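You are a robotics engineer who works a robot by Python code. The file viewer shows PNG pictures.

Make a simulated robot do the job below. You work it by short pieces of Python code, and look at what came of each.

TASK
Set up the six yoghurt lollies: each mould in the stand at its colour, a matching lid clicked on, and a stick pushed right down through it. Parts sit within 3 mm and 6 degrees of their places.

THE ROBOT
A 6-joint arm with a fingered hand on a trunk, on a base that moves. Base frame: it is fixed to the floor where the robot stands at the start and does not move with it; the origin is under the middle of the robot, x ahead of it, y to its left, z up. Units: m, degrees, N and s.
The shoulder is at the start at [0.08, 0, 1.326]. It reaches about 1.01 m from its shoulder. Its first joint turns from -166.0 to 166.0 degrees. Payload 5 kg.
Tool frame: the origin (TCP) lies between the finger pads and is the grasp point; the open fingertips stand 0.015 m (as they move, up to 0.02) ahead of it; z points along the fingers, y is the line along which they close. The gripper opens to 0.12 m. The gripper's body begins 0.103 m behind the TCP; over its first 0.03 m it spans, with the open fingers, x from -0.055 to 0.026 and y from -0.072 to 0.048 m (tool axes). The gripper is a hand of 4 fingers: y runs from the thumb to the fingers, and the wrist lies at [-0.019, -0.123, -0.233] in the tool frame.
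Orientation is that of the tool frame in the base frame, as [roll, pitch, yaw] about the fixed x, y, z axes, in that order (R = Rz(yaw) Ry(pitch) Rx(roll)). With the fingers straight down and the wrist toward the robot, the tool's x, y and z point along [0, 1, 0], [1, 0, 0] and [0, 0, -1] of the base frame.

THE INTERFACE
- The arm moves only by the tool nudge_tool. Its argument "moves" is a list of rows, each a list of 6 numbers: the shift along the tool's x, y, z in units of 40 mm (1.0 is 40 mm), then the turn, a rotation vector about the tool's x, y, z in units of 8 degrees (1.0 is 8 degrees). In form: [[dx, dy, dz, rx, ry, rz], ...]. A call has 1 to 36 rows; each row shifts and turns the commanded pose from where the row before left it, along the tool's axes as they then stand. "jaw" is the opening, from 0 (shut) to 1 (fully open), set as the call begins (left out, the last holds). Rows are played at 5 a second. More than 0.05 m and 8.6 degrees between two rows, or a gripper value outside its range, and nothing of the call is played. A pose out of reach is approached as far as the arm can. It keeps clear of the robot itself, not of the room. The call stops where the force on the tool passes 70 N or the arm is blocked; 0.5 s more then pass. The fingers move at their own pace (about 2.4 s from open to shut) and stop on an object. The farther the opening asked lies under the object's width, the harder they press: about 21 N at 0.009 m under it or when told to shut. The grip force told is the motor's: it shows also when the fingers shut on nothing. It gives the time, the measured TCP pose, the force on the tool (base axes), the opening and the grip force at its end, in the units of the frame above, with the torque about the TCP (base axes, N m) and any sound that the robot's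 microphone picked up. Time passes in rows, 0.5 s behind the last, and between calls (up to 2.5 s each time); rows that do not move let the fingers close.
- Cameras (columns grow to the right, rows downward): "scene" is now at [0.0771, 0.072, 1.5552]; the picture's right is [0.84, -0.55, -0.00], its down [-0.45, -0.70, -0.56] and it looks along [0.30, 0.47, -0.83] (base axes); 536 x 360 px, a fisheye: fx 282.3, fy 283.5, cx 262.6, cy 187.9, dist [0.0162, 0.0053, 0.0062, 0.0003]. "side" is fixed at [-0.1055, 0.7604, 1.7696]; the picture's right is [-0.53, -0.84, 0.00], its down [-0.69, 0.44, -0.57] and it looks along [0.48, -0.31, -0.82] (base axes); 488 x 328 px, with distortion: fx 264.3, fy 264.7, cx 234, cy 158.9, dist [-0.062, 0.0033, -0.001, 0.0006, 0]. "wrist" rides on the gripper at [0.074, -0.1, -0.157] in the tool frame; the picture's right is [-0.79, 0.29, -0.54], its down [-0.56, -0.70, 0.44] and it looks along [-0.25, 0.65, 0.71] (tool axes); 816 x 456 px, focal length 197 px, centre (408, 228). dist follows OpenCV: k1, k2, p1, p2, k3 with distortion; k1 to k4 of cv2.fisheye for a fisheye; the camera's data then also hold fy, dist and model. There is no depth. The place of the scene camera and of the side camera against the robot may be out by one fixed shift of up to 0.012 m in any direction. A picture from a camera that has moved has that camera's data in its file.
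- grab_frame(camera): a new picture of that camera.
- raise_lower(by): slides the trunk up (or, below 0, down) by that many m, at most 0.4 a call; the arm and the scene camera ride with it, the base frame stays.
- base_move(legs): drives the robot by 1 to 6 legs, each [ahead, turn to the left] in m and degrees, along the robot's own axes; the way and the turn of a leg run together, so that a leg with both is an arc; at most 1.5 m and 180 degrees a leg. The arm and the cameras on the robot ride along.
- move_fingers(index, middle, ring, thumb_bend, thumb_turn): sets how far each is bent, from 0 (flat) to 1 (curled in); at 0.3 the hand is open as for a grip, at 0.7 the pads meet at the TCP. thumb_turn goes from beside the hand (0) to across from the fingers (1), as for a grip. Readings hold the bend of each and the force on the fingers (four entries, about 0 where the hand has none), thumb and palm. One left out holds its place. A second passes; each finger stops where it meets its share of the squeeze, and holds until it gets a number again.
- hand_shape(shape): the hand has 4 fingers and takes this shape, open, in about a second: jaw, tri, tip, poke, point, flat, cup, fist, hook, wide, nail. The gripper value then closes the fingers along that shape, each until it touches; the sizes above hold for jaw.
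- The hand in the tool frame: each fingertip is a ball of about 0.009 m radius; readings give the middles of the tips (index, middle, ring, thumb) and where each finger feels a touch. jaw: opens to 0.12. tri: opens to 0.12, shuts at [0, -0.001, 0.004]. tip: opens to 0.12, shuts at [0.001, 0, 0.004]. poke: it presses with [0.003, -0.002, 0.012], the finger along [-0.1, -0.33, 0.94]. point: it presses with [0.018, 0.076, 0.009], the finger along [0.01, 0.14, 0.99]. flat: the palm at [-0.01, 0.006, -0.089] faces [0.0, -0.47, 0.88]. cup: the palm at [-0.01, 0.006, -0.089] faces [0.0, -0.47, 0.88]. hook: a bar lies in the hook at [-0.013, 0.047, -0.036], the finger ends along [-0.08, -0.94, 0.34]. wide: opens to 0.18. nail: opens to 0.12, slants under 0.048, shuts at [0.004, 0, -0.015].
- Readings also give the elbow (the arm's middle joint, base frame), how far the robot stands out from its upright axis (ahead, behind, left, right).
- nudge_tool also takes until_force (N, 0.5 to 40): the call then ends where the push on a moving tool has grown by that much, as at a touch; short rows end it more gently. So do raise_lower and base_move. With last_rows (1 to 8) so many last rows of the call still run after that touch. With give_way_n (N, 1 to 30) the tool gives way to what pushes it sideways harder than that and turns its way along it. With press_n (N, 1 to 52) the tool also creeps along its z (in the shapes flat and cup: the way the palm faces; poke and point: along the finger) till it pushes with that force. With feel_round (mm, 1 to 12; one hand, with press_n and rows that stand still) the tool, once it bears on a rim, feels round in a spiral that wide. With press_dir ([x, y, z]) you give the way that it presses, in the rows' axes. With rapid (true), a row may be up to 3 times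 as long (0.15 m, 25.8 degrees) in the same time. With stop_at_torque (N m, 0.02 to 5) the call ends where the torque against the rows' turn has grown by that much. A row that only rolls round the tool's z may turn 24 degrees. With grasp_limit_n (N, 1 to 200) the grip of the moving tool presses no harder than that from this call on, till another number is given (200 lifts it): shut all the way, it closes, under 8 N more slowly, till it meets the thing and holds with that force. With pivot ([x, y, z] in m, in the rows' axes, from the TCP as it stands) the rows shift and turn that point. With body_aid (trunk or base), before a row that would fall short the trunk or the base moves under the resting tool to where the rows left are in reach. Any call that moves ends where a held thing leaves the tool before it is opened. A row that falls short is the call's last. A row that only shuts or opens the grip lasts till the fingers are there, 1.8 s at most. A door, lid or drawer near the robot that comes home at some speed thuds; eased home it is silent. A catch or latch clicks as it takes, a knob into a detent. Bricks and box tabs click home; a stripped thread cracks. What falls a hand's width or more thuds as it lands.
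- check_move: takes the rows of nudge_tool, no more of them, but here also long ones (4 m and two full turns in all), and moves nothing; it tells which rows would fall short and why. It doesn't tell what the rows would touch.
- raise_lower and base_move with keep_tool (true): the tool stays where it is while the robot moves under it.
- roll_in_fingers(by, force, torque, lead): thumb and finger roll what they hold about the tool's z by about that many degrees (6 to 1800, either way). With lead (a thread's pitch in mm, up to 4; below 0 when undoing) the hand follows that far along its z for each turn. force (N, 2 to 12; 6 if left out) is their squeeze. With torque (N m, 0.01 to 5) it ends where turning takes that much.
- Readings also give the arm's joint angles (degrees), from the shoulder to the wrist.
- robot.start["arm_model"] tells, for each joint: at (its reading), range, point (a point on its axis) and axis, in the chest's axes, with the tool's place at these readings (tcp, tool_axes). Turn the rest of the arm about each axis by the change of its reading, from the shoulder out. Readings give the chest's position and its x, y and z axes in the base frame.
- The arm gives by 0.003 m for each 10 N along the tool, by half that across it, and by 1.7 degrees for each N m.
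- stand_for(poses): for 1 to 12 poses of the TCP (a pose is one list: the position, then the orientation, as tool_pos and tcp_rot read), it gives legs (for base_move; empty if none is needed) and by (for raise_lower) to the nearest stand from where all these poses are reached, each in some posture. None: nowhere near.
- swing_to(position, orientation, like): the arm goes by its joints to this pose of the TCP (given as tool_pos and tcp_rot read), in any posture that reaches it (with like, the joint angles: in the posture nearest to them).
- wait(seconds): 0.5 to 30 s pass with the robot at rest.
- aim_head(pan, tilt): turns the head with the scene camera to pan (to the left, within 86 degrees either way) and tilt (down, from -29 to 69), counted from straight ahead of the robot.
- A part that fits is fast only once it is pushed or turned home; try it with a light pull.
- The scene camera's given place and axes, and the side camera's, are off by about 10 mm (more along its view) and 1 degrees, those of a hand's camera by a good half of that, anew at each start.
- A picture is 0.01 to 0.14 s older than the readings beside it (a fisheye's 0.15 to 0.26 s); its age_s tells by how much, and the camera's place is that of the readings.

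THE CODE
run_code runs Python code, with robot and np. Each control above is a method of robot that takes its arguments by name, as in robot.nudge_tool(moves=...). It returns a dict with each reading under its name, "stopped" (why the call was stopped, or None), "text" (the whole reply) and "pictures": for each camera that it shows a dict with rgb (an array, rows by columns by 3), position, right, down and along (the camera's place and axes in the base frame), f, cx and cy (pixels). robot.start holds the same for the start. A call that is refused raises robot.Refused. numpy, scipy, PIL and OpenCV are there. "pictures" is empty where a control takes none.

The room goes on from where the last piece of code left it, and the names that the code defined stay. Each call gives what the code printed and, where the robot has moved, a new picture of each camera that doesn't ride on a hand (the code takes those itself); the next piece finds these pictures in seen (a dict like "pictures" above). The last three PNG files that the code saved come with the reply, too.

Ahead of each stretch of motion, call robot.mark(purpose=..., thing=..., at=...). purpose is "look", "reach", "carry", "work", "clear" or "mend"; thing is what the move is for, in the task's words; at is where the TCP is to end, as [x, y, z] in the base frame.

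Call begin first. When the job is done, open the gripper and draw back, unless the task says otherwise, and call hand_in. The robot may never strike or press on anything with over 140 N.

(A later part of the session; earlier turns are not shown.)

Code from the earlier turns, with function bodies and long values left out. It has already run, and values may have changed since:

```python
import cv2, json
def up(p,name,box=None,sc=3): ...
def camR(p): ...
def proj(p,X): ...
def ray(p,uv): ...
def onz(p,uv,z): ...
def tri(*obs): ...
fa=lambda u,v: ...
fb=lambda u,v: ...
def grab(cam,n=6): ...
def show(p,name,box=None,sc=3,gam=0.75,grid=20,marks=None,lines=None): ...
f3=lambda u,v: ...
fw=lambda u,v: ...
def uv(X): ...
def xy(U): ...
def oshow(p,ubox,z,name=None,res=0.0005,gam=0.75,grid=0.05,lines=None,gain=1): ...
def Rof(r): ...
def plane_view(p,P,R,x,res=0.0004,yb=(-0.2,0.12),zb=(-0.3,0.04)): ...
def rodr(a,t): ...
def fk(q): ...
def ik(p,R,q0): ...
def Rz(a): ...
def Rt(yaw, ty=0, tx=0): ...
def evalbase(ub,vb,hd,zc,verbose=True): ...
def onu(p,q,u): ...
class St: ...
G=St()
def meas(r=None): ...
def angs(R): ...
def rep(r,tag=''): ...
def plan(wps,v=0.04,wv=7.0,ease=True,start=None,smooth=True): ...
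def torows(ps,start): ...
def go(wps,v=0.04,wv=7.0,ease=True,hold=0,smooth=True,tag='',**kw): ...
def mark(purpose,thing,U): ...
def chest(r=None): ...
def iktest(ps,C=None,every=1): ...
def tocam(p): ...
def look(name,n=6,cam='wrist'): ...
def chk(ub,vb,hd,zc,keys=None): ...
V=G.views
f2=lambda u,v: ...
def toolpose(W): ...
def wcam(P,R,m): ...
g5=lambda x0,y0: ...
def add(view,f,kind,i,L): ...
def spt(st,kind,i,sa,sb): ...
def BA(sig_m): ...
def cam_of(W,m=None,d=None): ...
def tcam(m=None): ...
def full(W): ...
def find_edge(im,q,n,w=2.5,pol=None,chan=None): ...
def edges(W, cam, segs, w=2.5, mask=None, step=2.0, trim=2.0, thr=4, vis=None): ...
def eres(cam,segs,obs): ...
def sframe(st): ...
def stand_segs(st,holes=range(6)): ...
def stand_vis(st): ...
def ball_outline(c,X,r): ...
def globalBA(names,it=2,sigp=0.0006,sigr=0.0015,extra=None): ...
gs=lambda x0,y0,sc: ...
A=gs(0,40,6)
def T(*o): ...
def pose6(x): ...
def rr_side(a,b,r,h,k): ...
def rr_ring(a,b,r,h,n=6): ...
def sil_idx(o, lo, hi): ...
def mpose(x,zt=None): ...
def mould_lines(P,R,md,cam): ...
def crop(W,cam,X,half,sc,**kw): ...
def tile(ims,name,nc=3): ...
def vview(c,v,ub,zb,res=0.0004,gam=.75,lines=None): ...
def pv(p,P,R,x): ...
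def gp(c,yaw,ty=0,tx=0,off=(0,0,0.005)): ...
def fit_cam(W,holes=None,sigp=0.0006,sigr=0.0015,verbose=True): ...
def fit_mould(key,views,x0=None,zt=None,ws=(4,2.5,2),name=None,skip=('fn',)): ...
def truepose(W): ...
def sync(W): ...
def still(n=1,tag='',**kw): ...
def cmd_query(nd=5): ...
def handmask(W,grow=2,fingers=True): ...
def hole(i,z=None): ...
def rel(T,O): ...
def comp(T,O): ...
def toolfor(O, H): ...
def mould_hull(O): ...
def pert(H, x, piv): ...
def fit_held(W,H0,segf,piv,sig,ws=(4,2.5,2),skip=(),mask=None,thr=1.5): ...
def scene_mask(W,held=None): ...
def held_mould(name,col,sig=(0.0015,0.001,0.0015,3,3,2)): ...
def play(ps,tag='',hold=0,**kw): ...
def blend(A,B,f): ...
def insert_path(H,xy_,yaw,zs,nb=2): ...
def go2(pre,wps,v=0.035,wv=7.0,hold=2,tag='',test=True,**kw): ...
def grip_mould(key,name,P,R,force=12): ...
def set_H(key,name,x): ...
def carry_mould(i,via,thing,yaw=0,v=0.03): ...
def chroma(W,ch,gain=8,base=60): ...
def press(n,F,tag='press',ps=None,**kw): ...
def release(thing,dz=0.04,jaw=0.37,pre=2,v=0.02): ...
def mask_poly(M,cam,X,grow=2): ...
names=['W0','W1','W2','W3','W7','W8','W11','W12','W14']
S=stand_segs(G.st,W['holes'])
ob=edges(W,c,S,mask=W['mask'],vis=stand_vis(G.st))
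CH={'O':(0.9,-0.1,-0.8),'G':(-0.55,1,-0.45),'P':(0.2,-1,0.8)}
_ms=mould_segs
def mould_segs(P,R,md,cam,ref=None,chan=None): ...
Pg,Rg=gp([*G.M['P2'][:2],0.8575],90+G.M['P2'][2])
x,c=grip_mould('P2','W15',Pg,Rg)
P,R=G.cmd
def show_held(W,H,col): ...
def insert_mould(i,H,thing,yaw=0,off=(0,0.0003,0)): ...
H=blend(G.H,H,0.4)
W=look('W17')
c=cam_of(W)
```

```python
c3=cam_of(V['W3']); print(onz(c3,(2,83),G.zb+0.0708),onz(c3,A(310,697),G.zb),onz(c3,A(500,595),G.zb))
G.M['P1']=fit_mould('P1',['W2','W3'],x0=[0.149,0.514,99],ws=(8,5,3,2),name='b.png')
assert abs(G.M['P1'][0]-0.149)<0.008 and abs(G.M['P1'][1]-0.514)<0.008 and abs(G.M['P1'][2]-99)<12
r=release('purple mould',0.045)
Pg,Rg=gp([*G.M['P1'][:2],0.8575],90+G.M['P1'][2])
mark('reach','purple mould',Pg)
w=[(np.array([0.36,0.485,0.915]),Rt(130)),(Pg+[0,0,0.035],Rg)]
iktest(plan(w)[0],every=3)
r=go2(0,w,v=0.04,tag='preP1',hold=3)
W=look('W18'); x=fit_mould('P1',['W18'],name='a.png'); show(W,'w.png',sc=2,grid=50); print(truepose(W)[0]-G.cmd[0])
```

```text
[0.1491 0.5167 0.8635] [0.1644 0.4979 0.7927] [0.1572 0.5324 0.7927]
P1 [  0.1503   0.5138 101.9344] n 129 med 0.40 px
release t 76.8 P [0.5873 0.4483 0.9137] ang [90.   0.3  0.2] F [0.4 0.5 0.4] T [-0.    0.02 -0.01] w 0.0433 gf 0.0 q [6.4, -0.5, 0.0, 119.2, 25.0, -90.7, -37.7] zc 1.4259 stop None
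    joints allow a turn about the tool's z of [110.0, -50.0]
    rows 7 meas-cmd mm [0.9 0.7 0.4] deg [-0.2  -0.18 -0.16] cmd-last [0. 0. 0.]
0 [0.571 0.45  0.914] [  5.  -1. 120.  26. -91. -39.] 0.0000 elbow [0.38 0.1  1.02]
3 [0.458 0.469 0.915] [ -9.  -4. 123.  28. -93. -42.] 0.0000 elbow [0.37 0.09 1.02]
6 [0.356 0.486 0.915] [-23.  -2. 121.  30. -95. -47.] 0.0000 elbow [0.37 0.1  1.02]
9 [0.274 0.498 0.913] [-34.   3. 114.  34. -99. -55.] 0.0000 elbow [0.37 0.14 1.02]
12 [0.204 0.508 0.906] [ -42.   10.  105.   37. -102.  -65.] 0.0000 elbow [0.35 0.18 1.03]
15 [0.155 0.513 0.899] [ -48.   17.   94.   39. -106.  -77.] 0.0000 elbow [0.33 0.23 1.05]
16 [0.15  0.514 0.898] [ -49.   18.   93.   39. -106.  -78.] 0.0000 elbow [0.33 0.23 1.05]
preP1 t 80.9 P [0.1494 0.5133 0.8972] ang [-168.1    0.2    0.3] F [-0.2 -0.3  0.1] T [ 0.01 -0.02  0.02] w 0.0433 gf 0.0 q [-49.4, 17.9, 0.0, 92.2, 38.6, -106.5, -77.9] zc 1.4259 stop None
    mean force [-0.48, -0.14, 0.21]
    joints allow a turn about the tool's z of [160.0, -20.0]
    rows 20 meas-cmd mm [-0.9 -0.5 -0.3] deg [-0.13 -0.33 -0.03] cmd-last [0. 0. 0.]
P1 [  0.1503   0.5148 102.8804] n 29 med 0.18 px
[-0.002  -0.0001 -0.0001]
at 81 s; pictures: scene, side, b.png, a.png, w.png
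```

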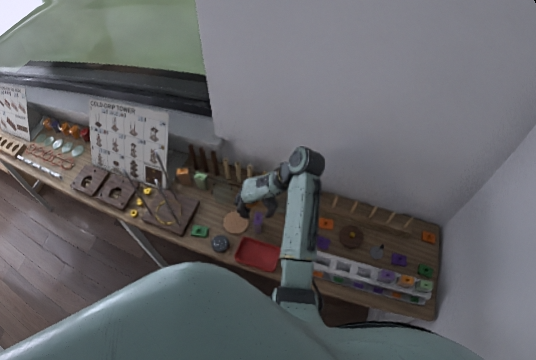

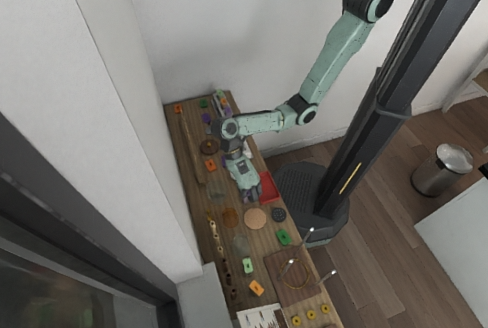

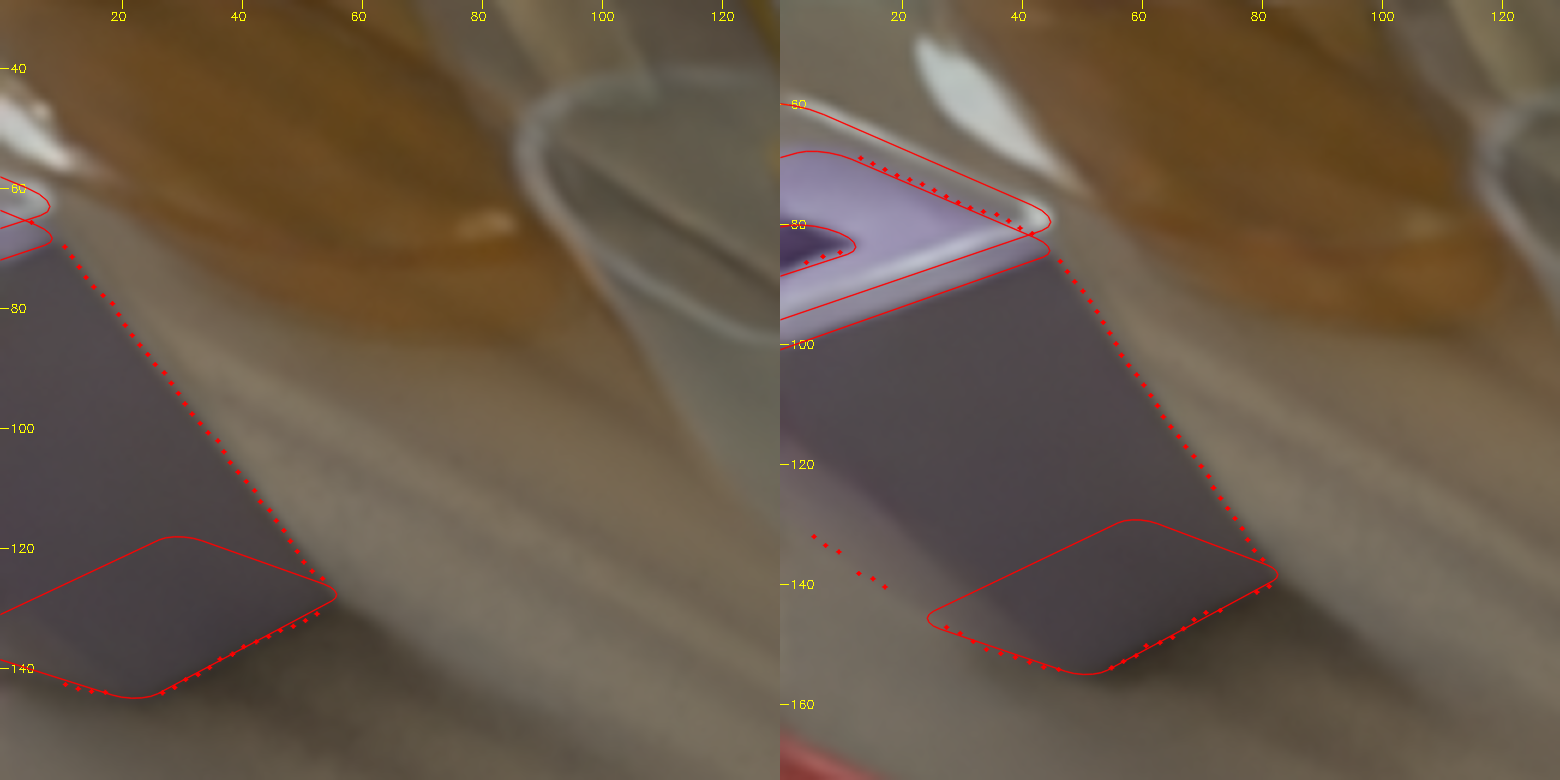

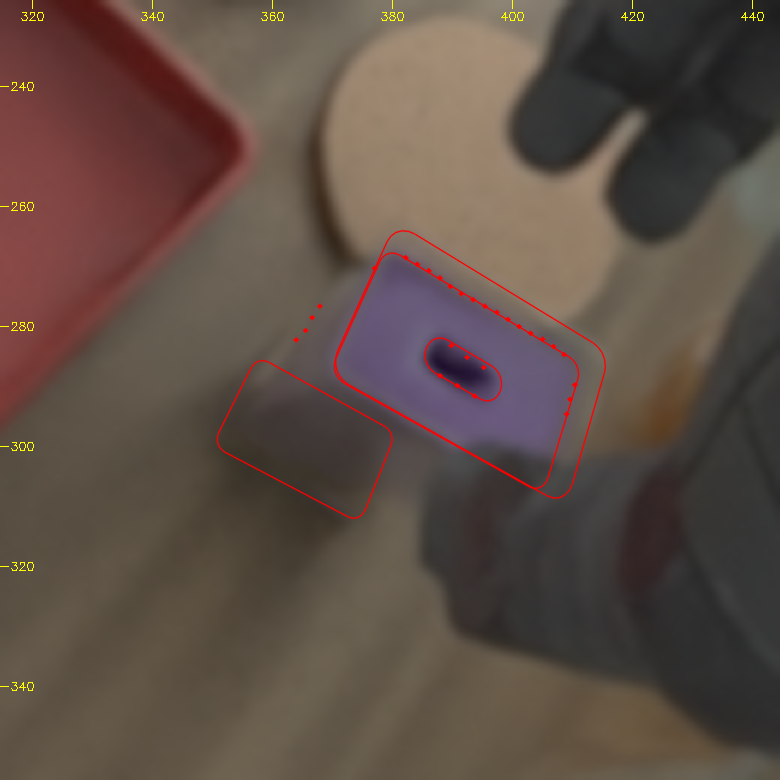

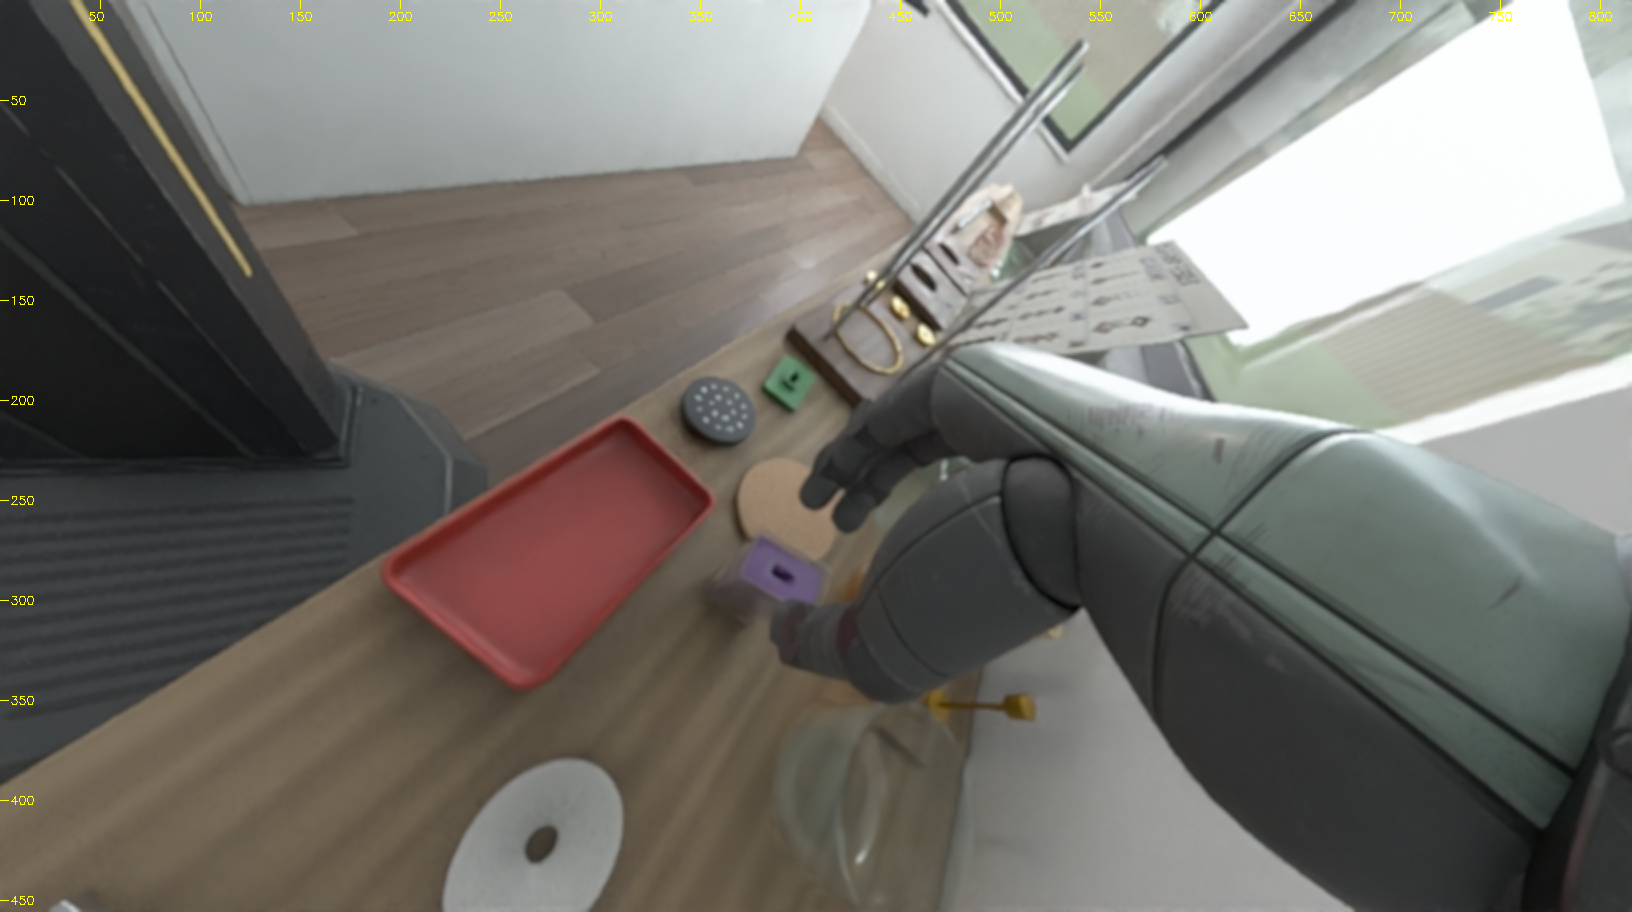

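```python
G.M['P1']=np.array([0.1505,0.5143,102.3])
Pg,Rg=gp([*G.M['P1'][:2],0.8575],90+G.M['P1'][2])
r=go2(0,[(Pg,Rg)],v=0.014,tag='downP1',hold=2)
x,c=grip_mould('P1','W19',Pg,Rg)
assert abs(c[0])<0.003 and abs(c[1])<0.003
r=still(2,'close',jaw=0.0,grasp_limit_n=12)
set_H('P1','W19',np.r_[(x[:2]+G.M['P1'][:2])/2,G.M['P1'][2]])
P,R=G.cmd
carry_mould(3,[(P+[0.004,-0.002,0.035],0.02),([0.24,0.49,0.93],0.3),([0.43,0.452,0.93],0.85)],'purple mould',v=0.033)
W,H=held_mould('W20','P'); print(hole(3))
show_held(W,G.H,'P')
```

```text
downP1 t 82.5 P [0.1495 0.5152 0.8629] ang [-167.6   -0.3    0.1] F [-0.5 -0.   0.2] T [ 0.01  0.02 -0.01] w 0.0433 gf 0.0 q [-49.3, 16.9, 0.0, 87.8, 37.8, -102.2, -82.0] zc 1.4259 stop None
    mean force [0.04, 0.13, -0.24]
    joints allow a turn about the tool's z of [170.0, -30.0]
    rows 7 meas-cmd mm [-1.   0.9  0.4] deg [ 0.31 -0.03  0.1 ] cmd-last [0. 0. 0.]
P1 [  0.1491   0.5154 101.9892] n 43 med 0.15 px
mould centre in tool [ 0.1 -1.4  6. ] true-cmd [-2.8  0.8  0.5] ff [0.0, 0.0, 0.0, 0.0, 0.0, 0.0]
close t 84.0 P [0.1495 0.5153 0.8626] ang [-167.6   -0.3    0.1] F [ 0.3 -0.2  0.3] T [ 0.    0.   -0.01] w 0.0229 gf 12.2 q [-49.3, 16.9, 0.0, 87.7, 37.8, -102.2, -82.0] zc 1.4259 stop None
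    mean force [0.26, -0.01, -0.01]
    touch [[0.0114, 0.0133, 0.0042], [-0.0106, 0.0112, 0.0041], None, [-0.0002, -0.0153, 0.003]]
    joints allow a turn about the tool's z of [170.0, -30.0]
    tips [[0.0111, 0.0204, 0.005], [-0.0114, 0.019, 0.0053], [-0.0325, -0.009, -0.0708], [0.0006, -0.0225, 0.003]] ff [5.5, 6.6, 0.1, 0.0, 12.3, 0.0]
carry t 88.8 P [0.5188 0.4507 0.9213] ang [89.6 -0.3  0.1] F [ 0.3 -0.2 -0.6] T [-0.03 -0.01  0.02] w 0.0218 gf 12.0 q [-3.4, -6.2, 0.0, 126.6, 19.5, -88.5, -29.2] zc 1.4259 stop None
    mean force [0.24, -0.04, -0.73]
    touch [[0.0119, 0.0129, 0.0044], [-0.0111, 0.012, 0.0056], None, [-0.0004, -0.0151, 0.0034]]
    joints allow a turn about the tool's z of [90.0, -50.0]
    rows 23 meas-cmd mm [-1.5  1.3 -2. ] deg [ 0.09 -0.08  0.06] cmd-last [0. 0. 0.]
[[0.0117, 0.0187, 0.0048], [-0.0114, 0.019, 0.0053], [-0.0331, -0.0045, -0.0774], [0.0006, -0.0234, 0.0046]] [[0.0119, 0.0129, 0.0044], [-0.0111, 0.012, 0.0056], None, [-0.0004, -0.0151, 0.0034]]
held d mm [ 0.3  0.2 -1.4] deg [-6.  -4.   3.8] sd [0.6 0.6 1. ] [1.6 0.5 0.8] n 64 med 0.18
cam fit n 249 rms 0.23 d [ 0.2 -0.4  0.5  0.5 -0.1 -0.4]
mould bottom [0.5229 0.4555 0.8538] top [0.5176 0.4483 0.9232] rpy [ 6.2255 -3.8763 -4.4879] true-cmd [-1.3  0.6 -1.2]
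[0.5196 0.4481 0.8407]
at 89 s; pictures: scene, side, a.png, b.png
```

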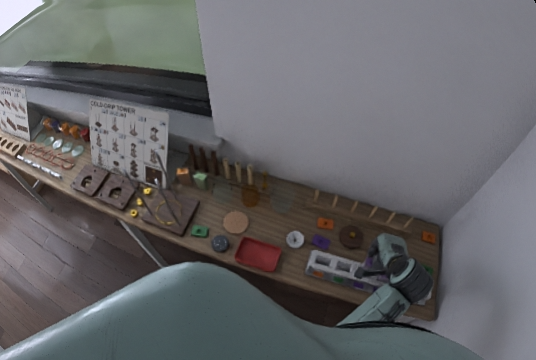

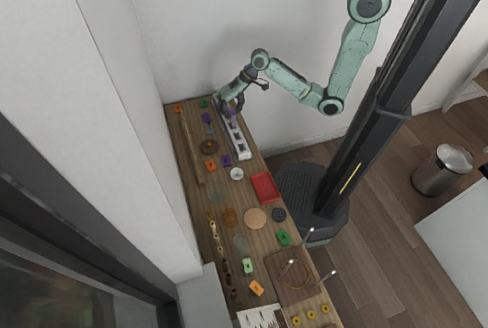

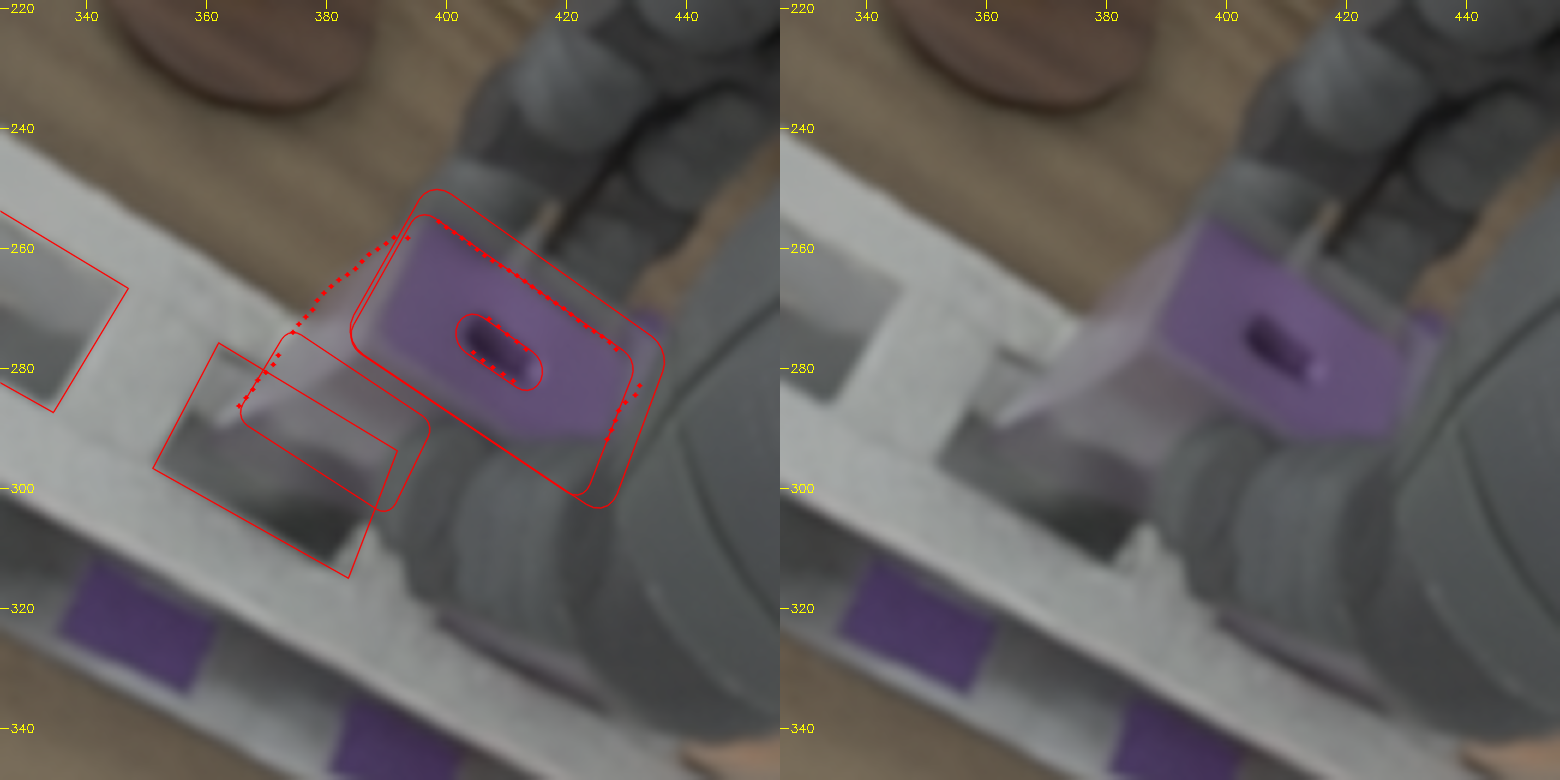

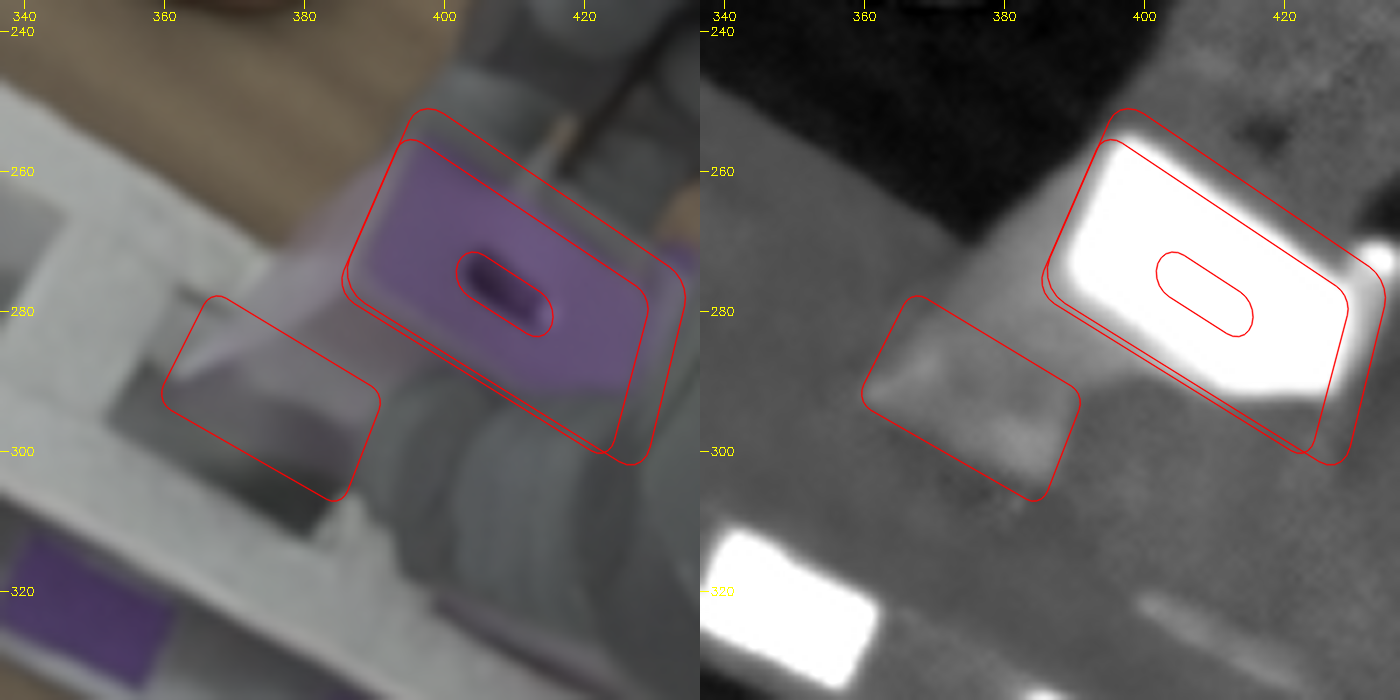

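```python
H=pert(G.H,np.array([0,0,-0.0005,0,0,2.0]),(0,0,0.065))
b=insert_mould(3,H,'purple mould',off=(0.0003,0,0))
W=look('W21'); scene_mask(W,mould_hull(H)); fit_cam(W); c=cam_of(W); print(truepose(W)[0],truepose(V['W19'])[0])
tile([crop(W,c,hole(3,.86),(90,60),8,lines=mould_lines(hole(3,G.zs),Rz(G.psi),G.md,c))],'b.png')
show(V['W14'],'a.png',(400,0,560,190),sc=7,grid=10); show(V['W18'],'w.png',(380,10,640,220),sc=5,grid=20)
```

```text
insert t 91.7 P [0.5208 0.4494 0.8715] ang [91.5 -0.3  0.1] F [ 0.5  0.  -0.9] T [ 0.01  0.   -0.01] w 0.0217 gf 12.2 q [-2.5, -8.3, 0.0, 119.6, 21.2, -80.8, -34.7] zc 1.4259 stop None
    touch [[0.0124, 0.0125, 0.004], [-0.0102, 0.0116, 0.0056], None, [-0.0003, -0.0164, 0.0026]]
    joints allow a turn about the tool's z of [110.0, -60.0]
    rows 12 meas-cmd mm [ 0.2 -0.  -0.8] deg [ 0.1  -0.09 -0.04] cmd-last [0. 0. 0.]
bottom by meas [0.5202 0.4482 0.8017] seat [0.5196 0.4481 0.8007]
press t 92.5 P [0.5209 0.4496 0.8697] ang [91.6 -0.3  0. ] F [ 0.5 -0.7  4. ] T [ 0.03 -0.01 -0.01] w 0.0218 gf 12.0 q [-2.6, -8.3, 0.0, 119.3, 21.2, -80.4, -34.8] zc 1.426 stop None
    mean force [0.42, -0.09, 1.05]
    touch [[0.0126, 0.0128, 0.0041], [-0.012, 0.0118, 0.005], None, [0.0004, -0.0167, 0.0028]]
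    joints allow a turn about the tool's z of [110.0, -60.0]
    rows 3 meas-cmd mm [0.2 0.4 1.4] deg [ 0.2  -0.06  0.01] cmd-last [ 0.1 -0.2 -4. ]
     [[0.0108, 0.0191, 0.0053], [-0.0116, 0.0188, 0.0057], [-0.0331, -0.0045, -0.0774], [0.0003, -0.0226, 0.0043]] [[0.0126, 0.0128, 0.0041], [-0.012, 0.0118, 0.005], None, [0.0004, -0.0167, 0.0028]] [5.7, 6.4, 0.0, 0.1, 12.5, 0.0]
bottom by meas [0.5204 0.4485 0.7999]
cam fit n 335 rms 0.20 d [ 0.3 -0.5  0.1  0.4 -0.1 -1.1]
[0.5205 0.4495 0.8702] [0.1477 0.5151 0.863 ]
at 93 s; pictures: scene, side, b.png, a.png, w.png
```

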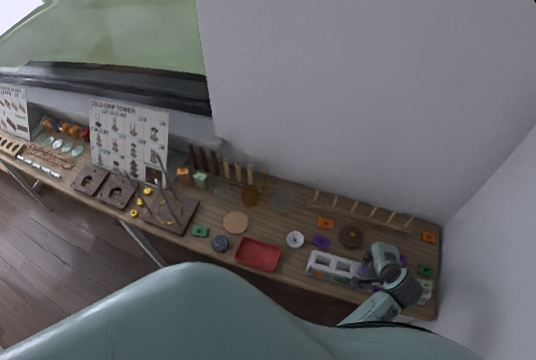

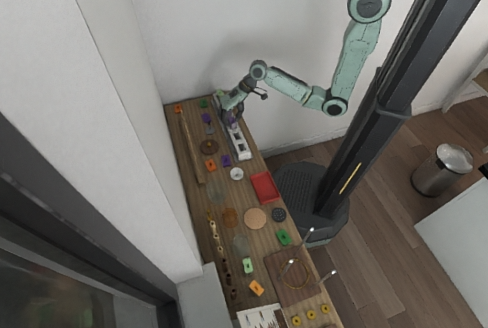

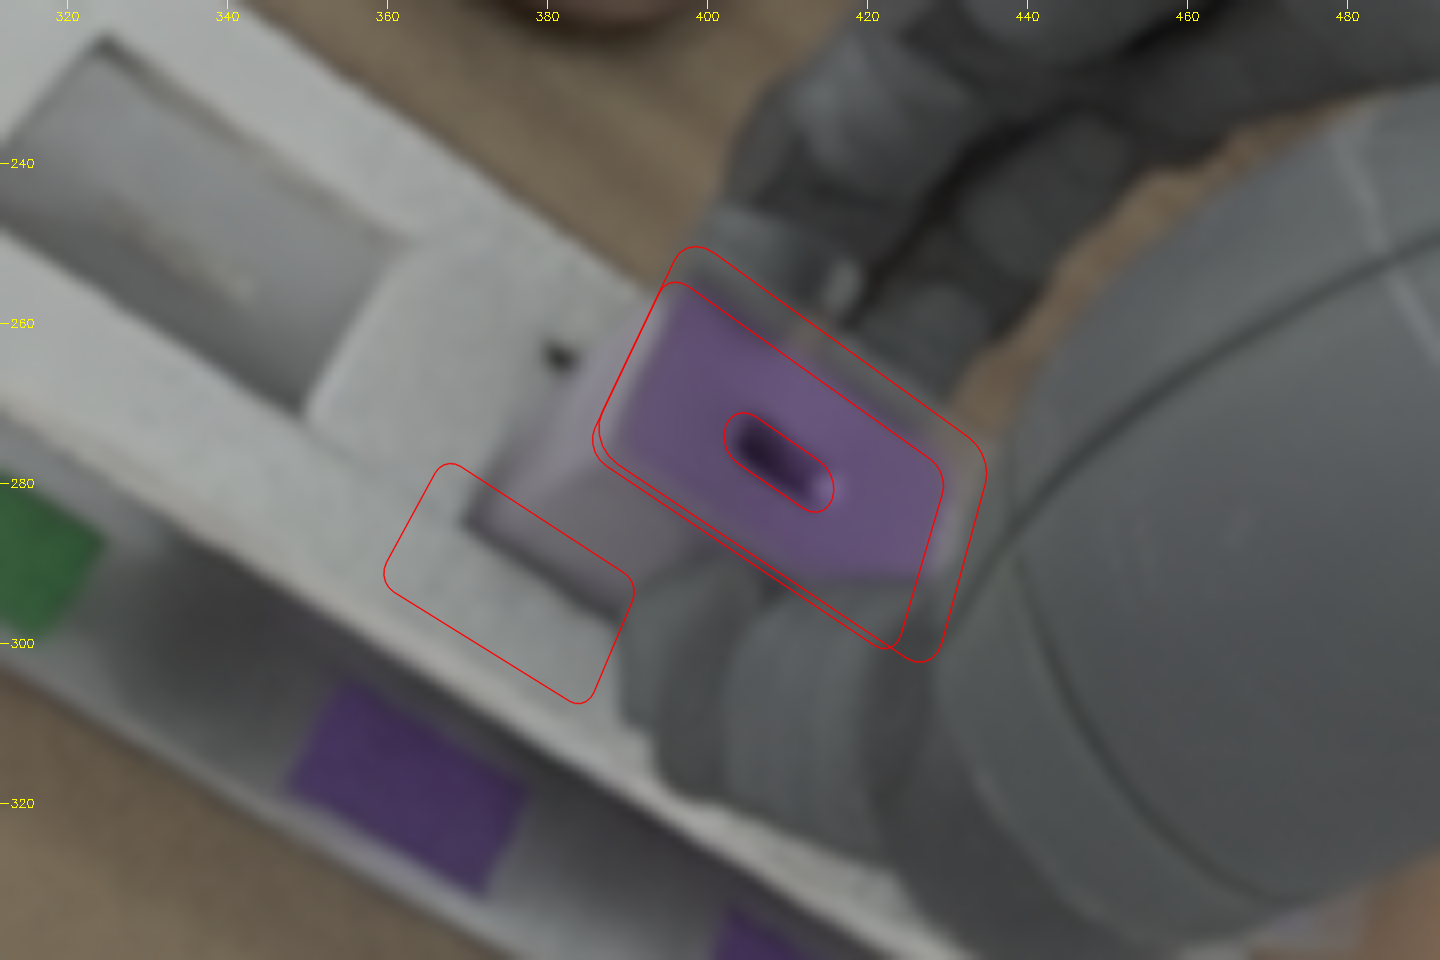

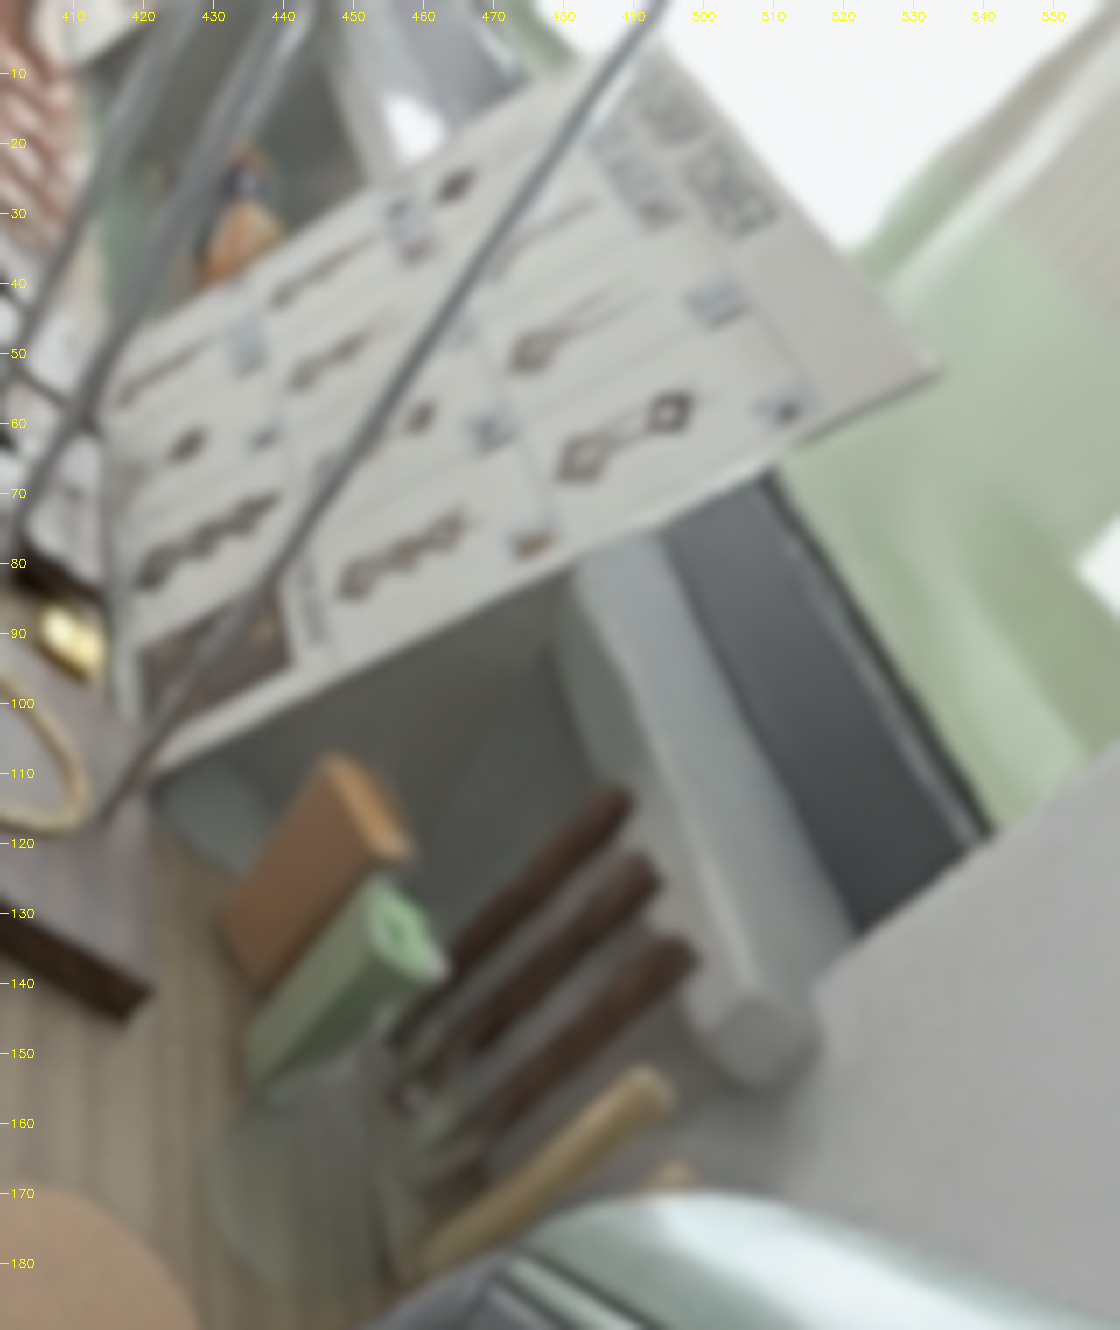

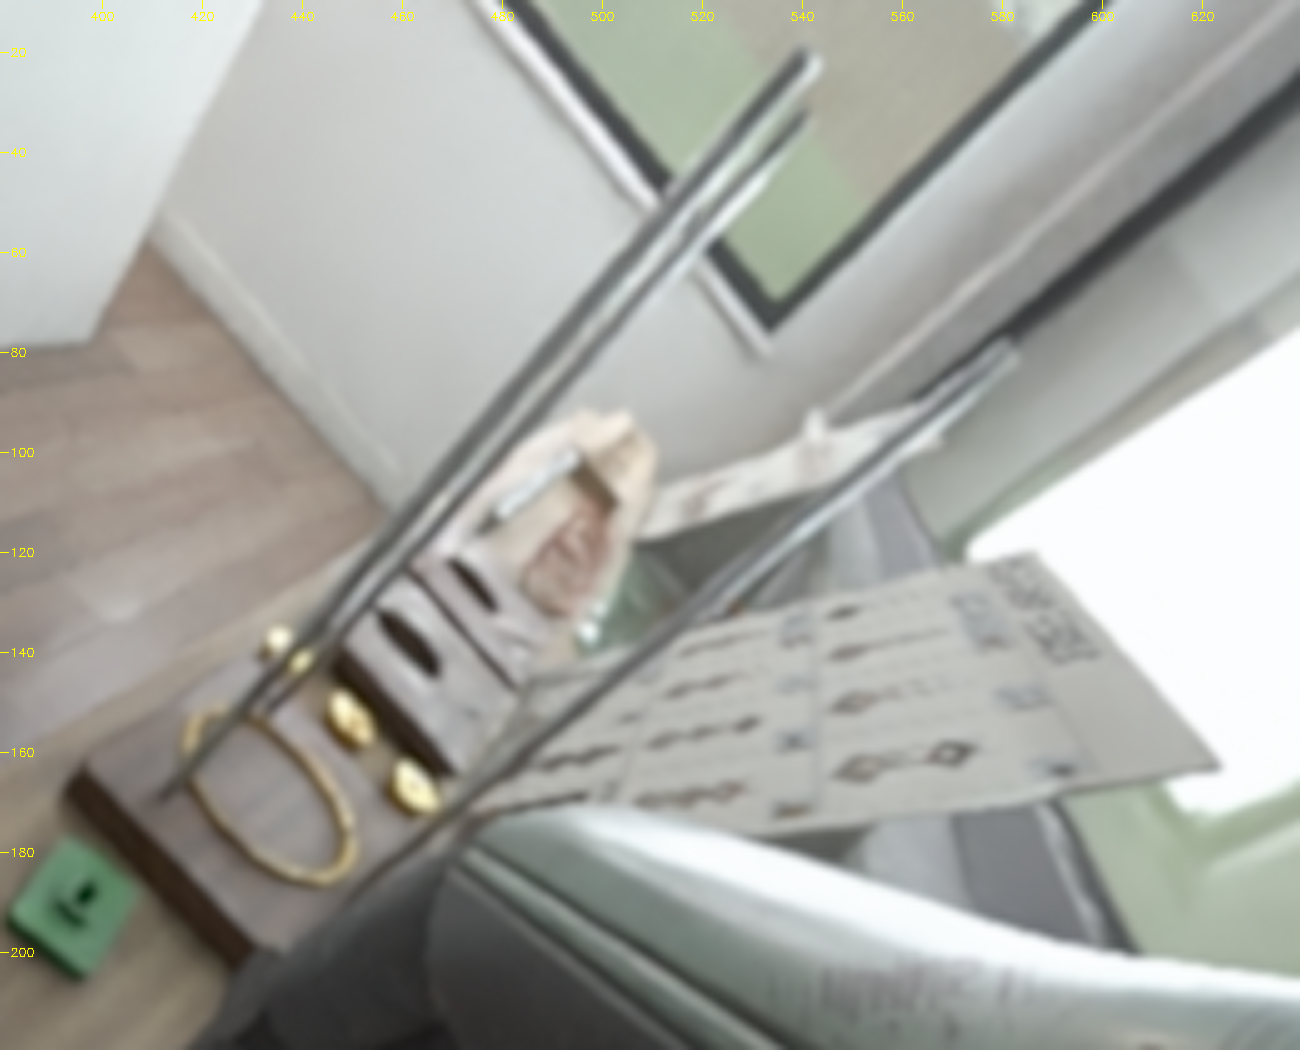

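```python
S=look('S21',8,'scene'); D=look('D21',8,'side')
show(V['S21'],'a.png',(140,125,270,245),sc=10,grid=10); show(V['D21'],'b.png',(200,210,350,328),sc=10,grid=10); show(V['S0'],'w.png',(75,140,225,270),sc=10,grid=10)
```

```text
at 93 s; pictures: a.png, b.png, w.png
```

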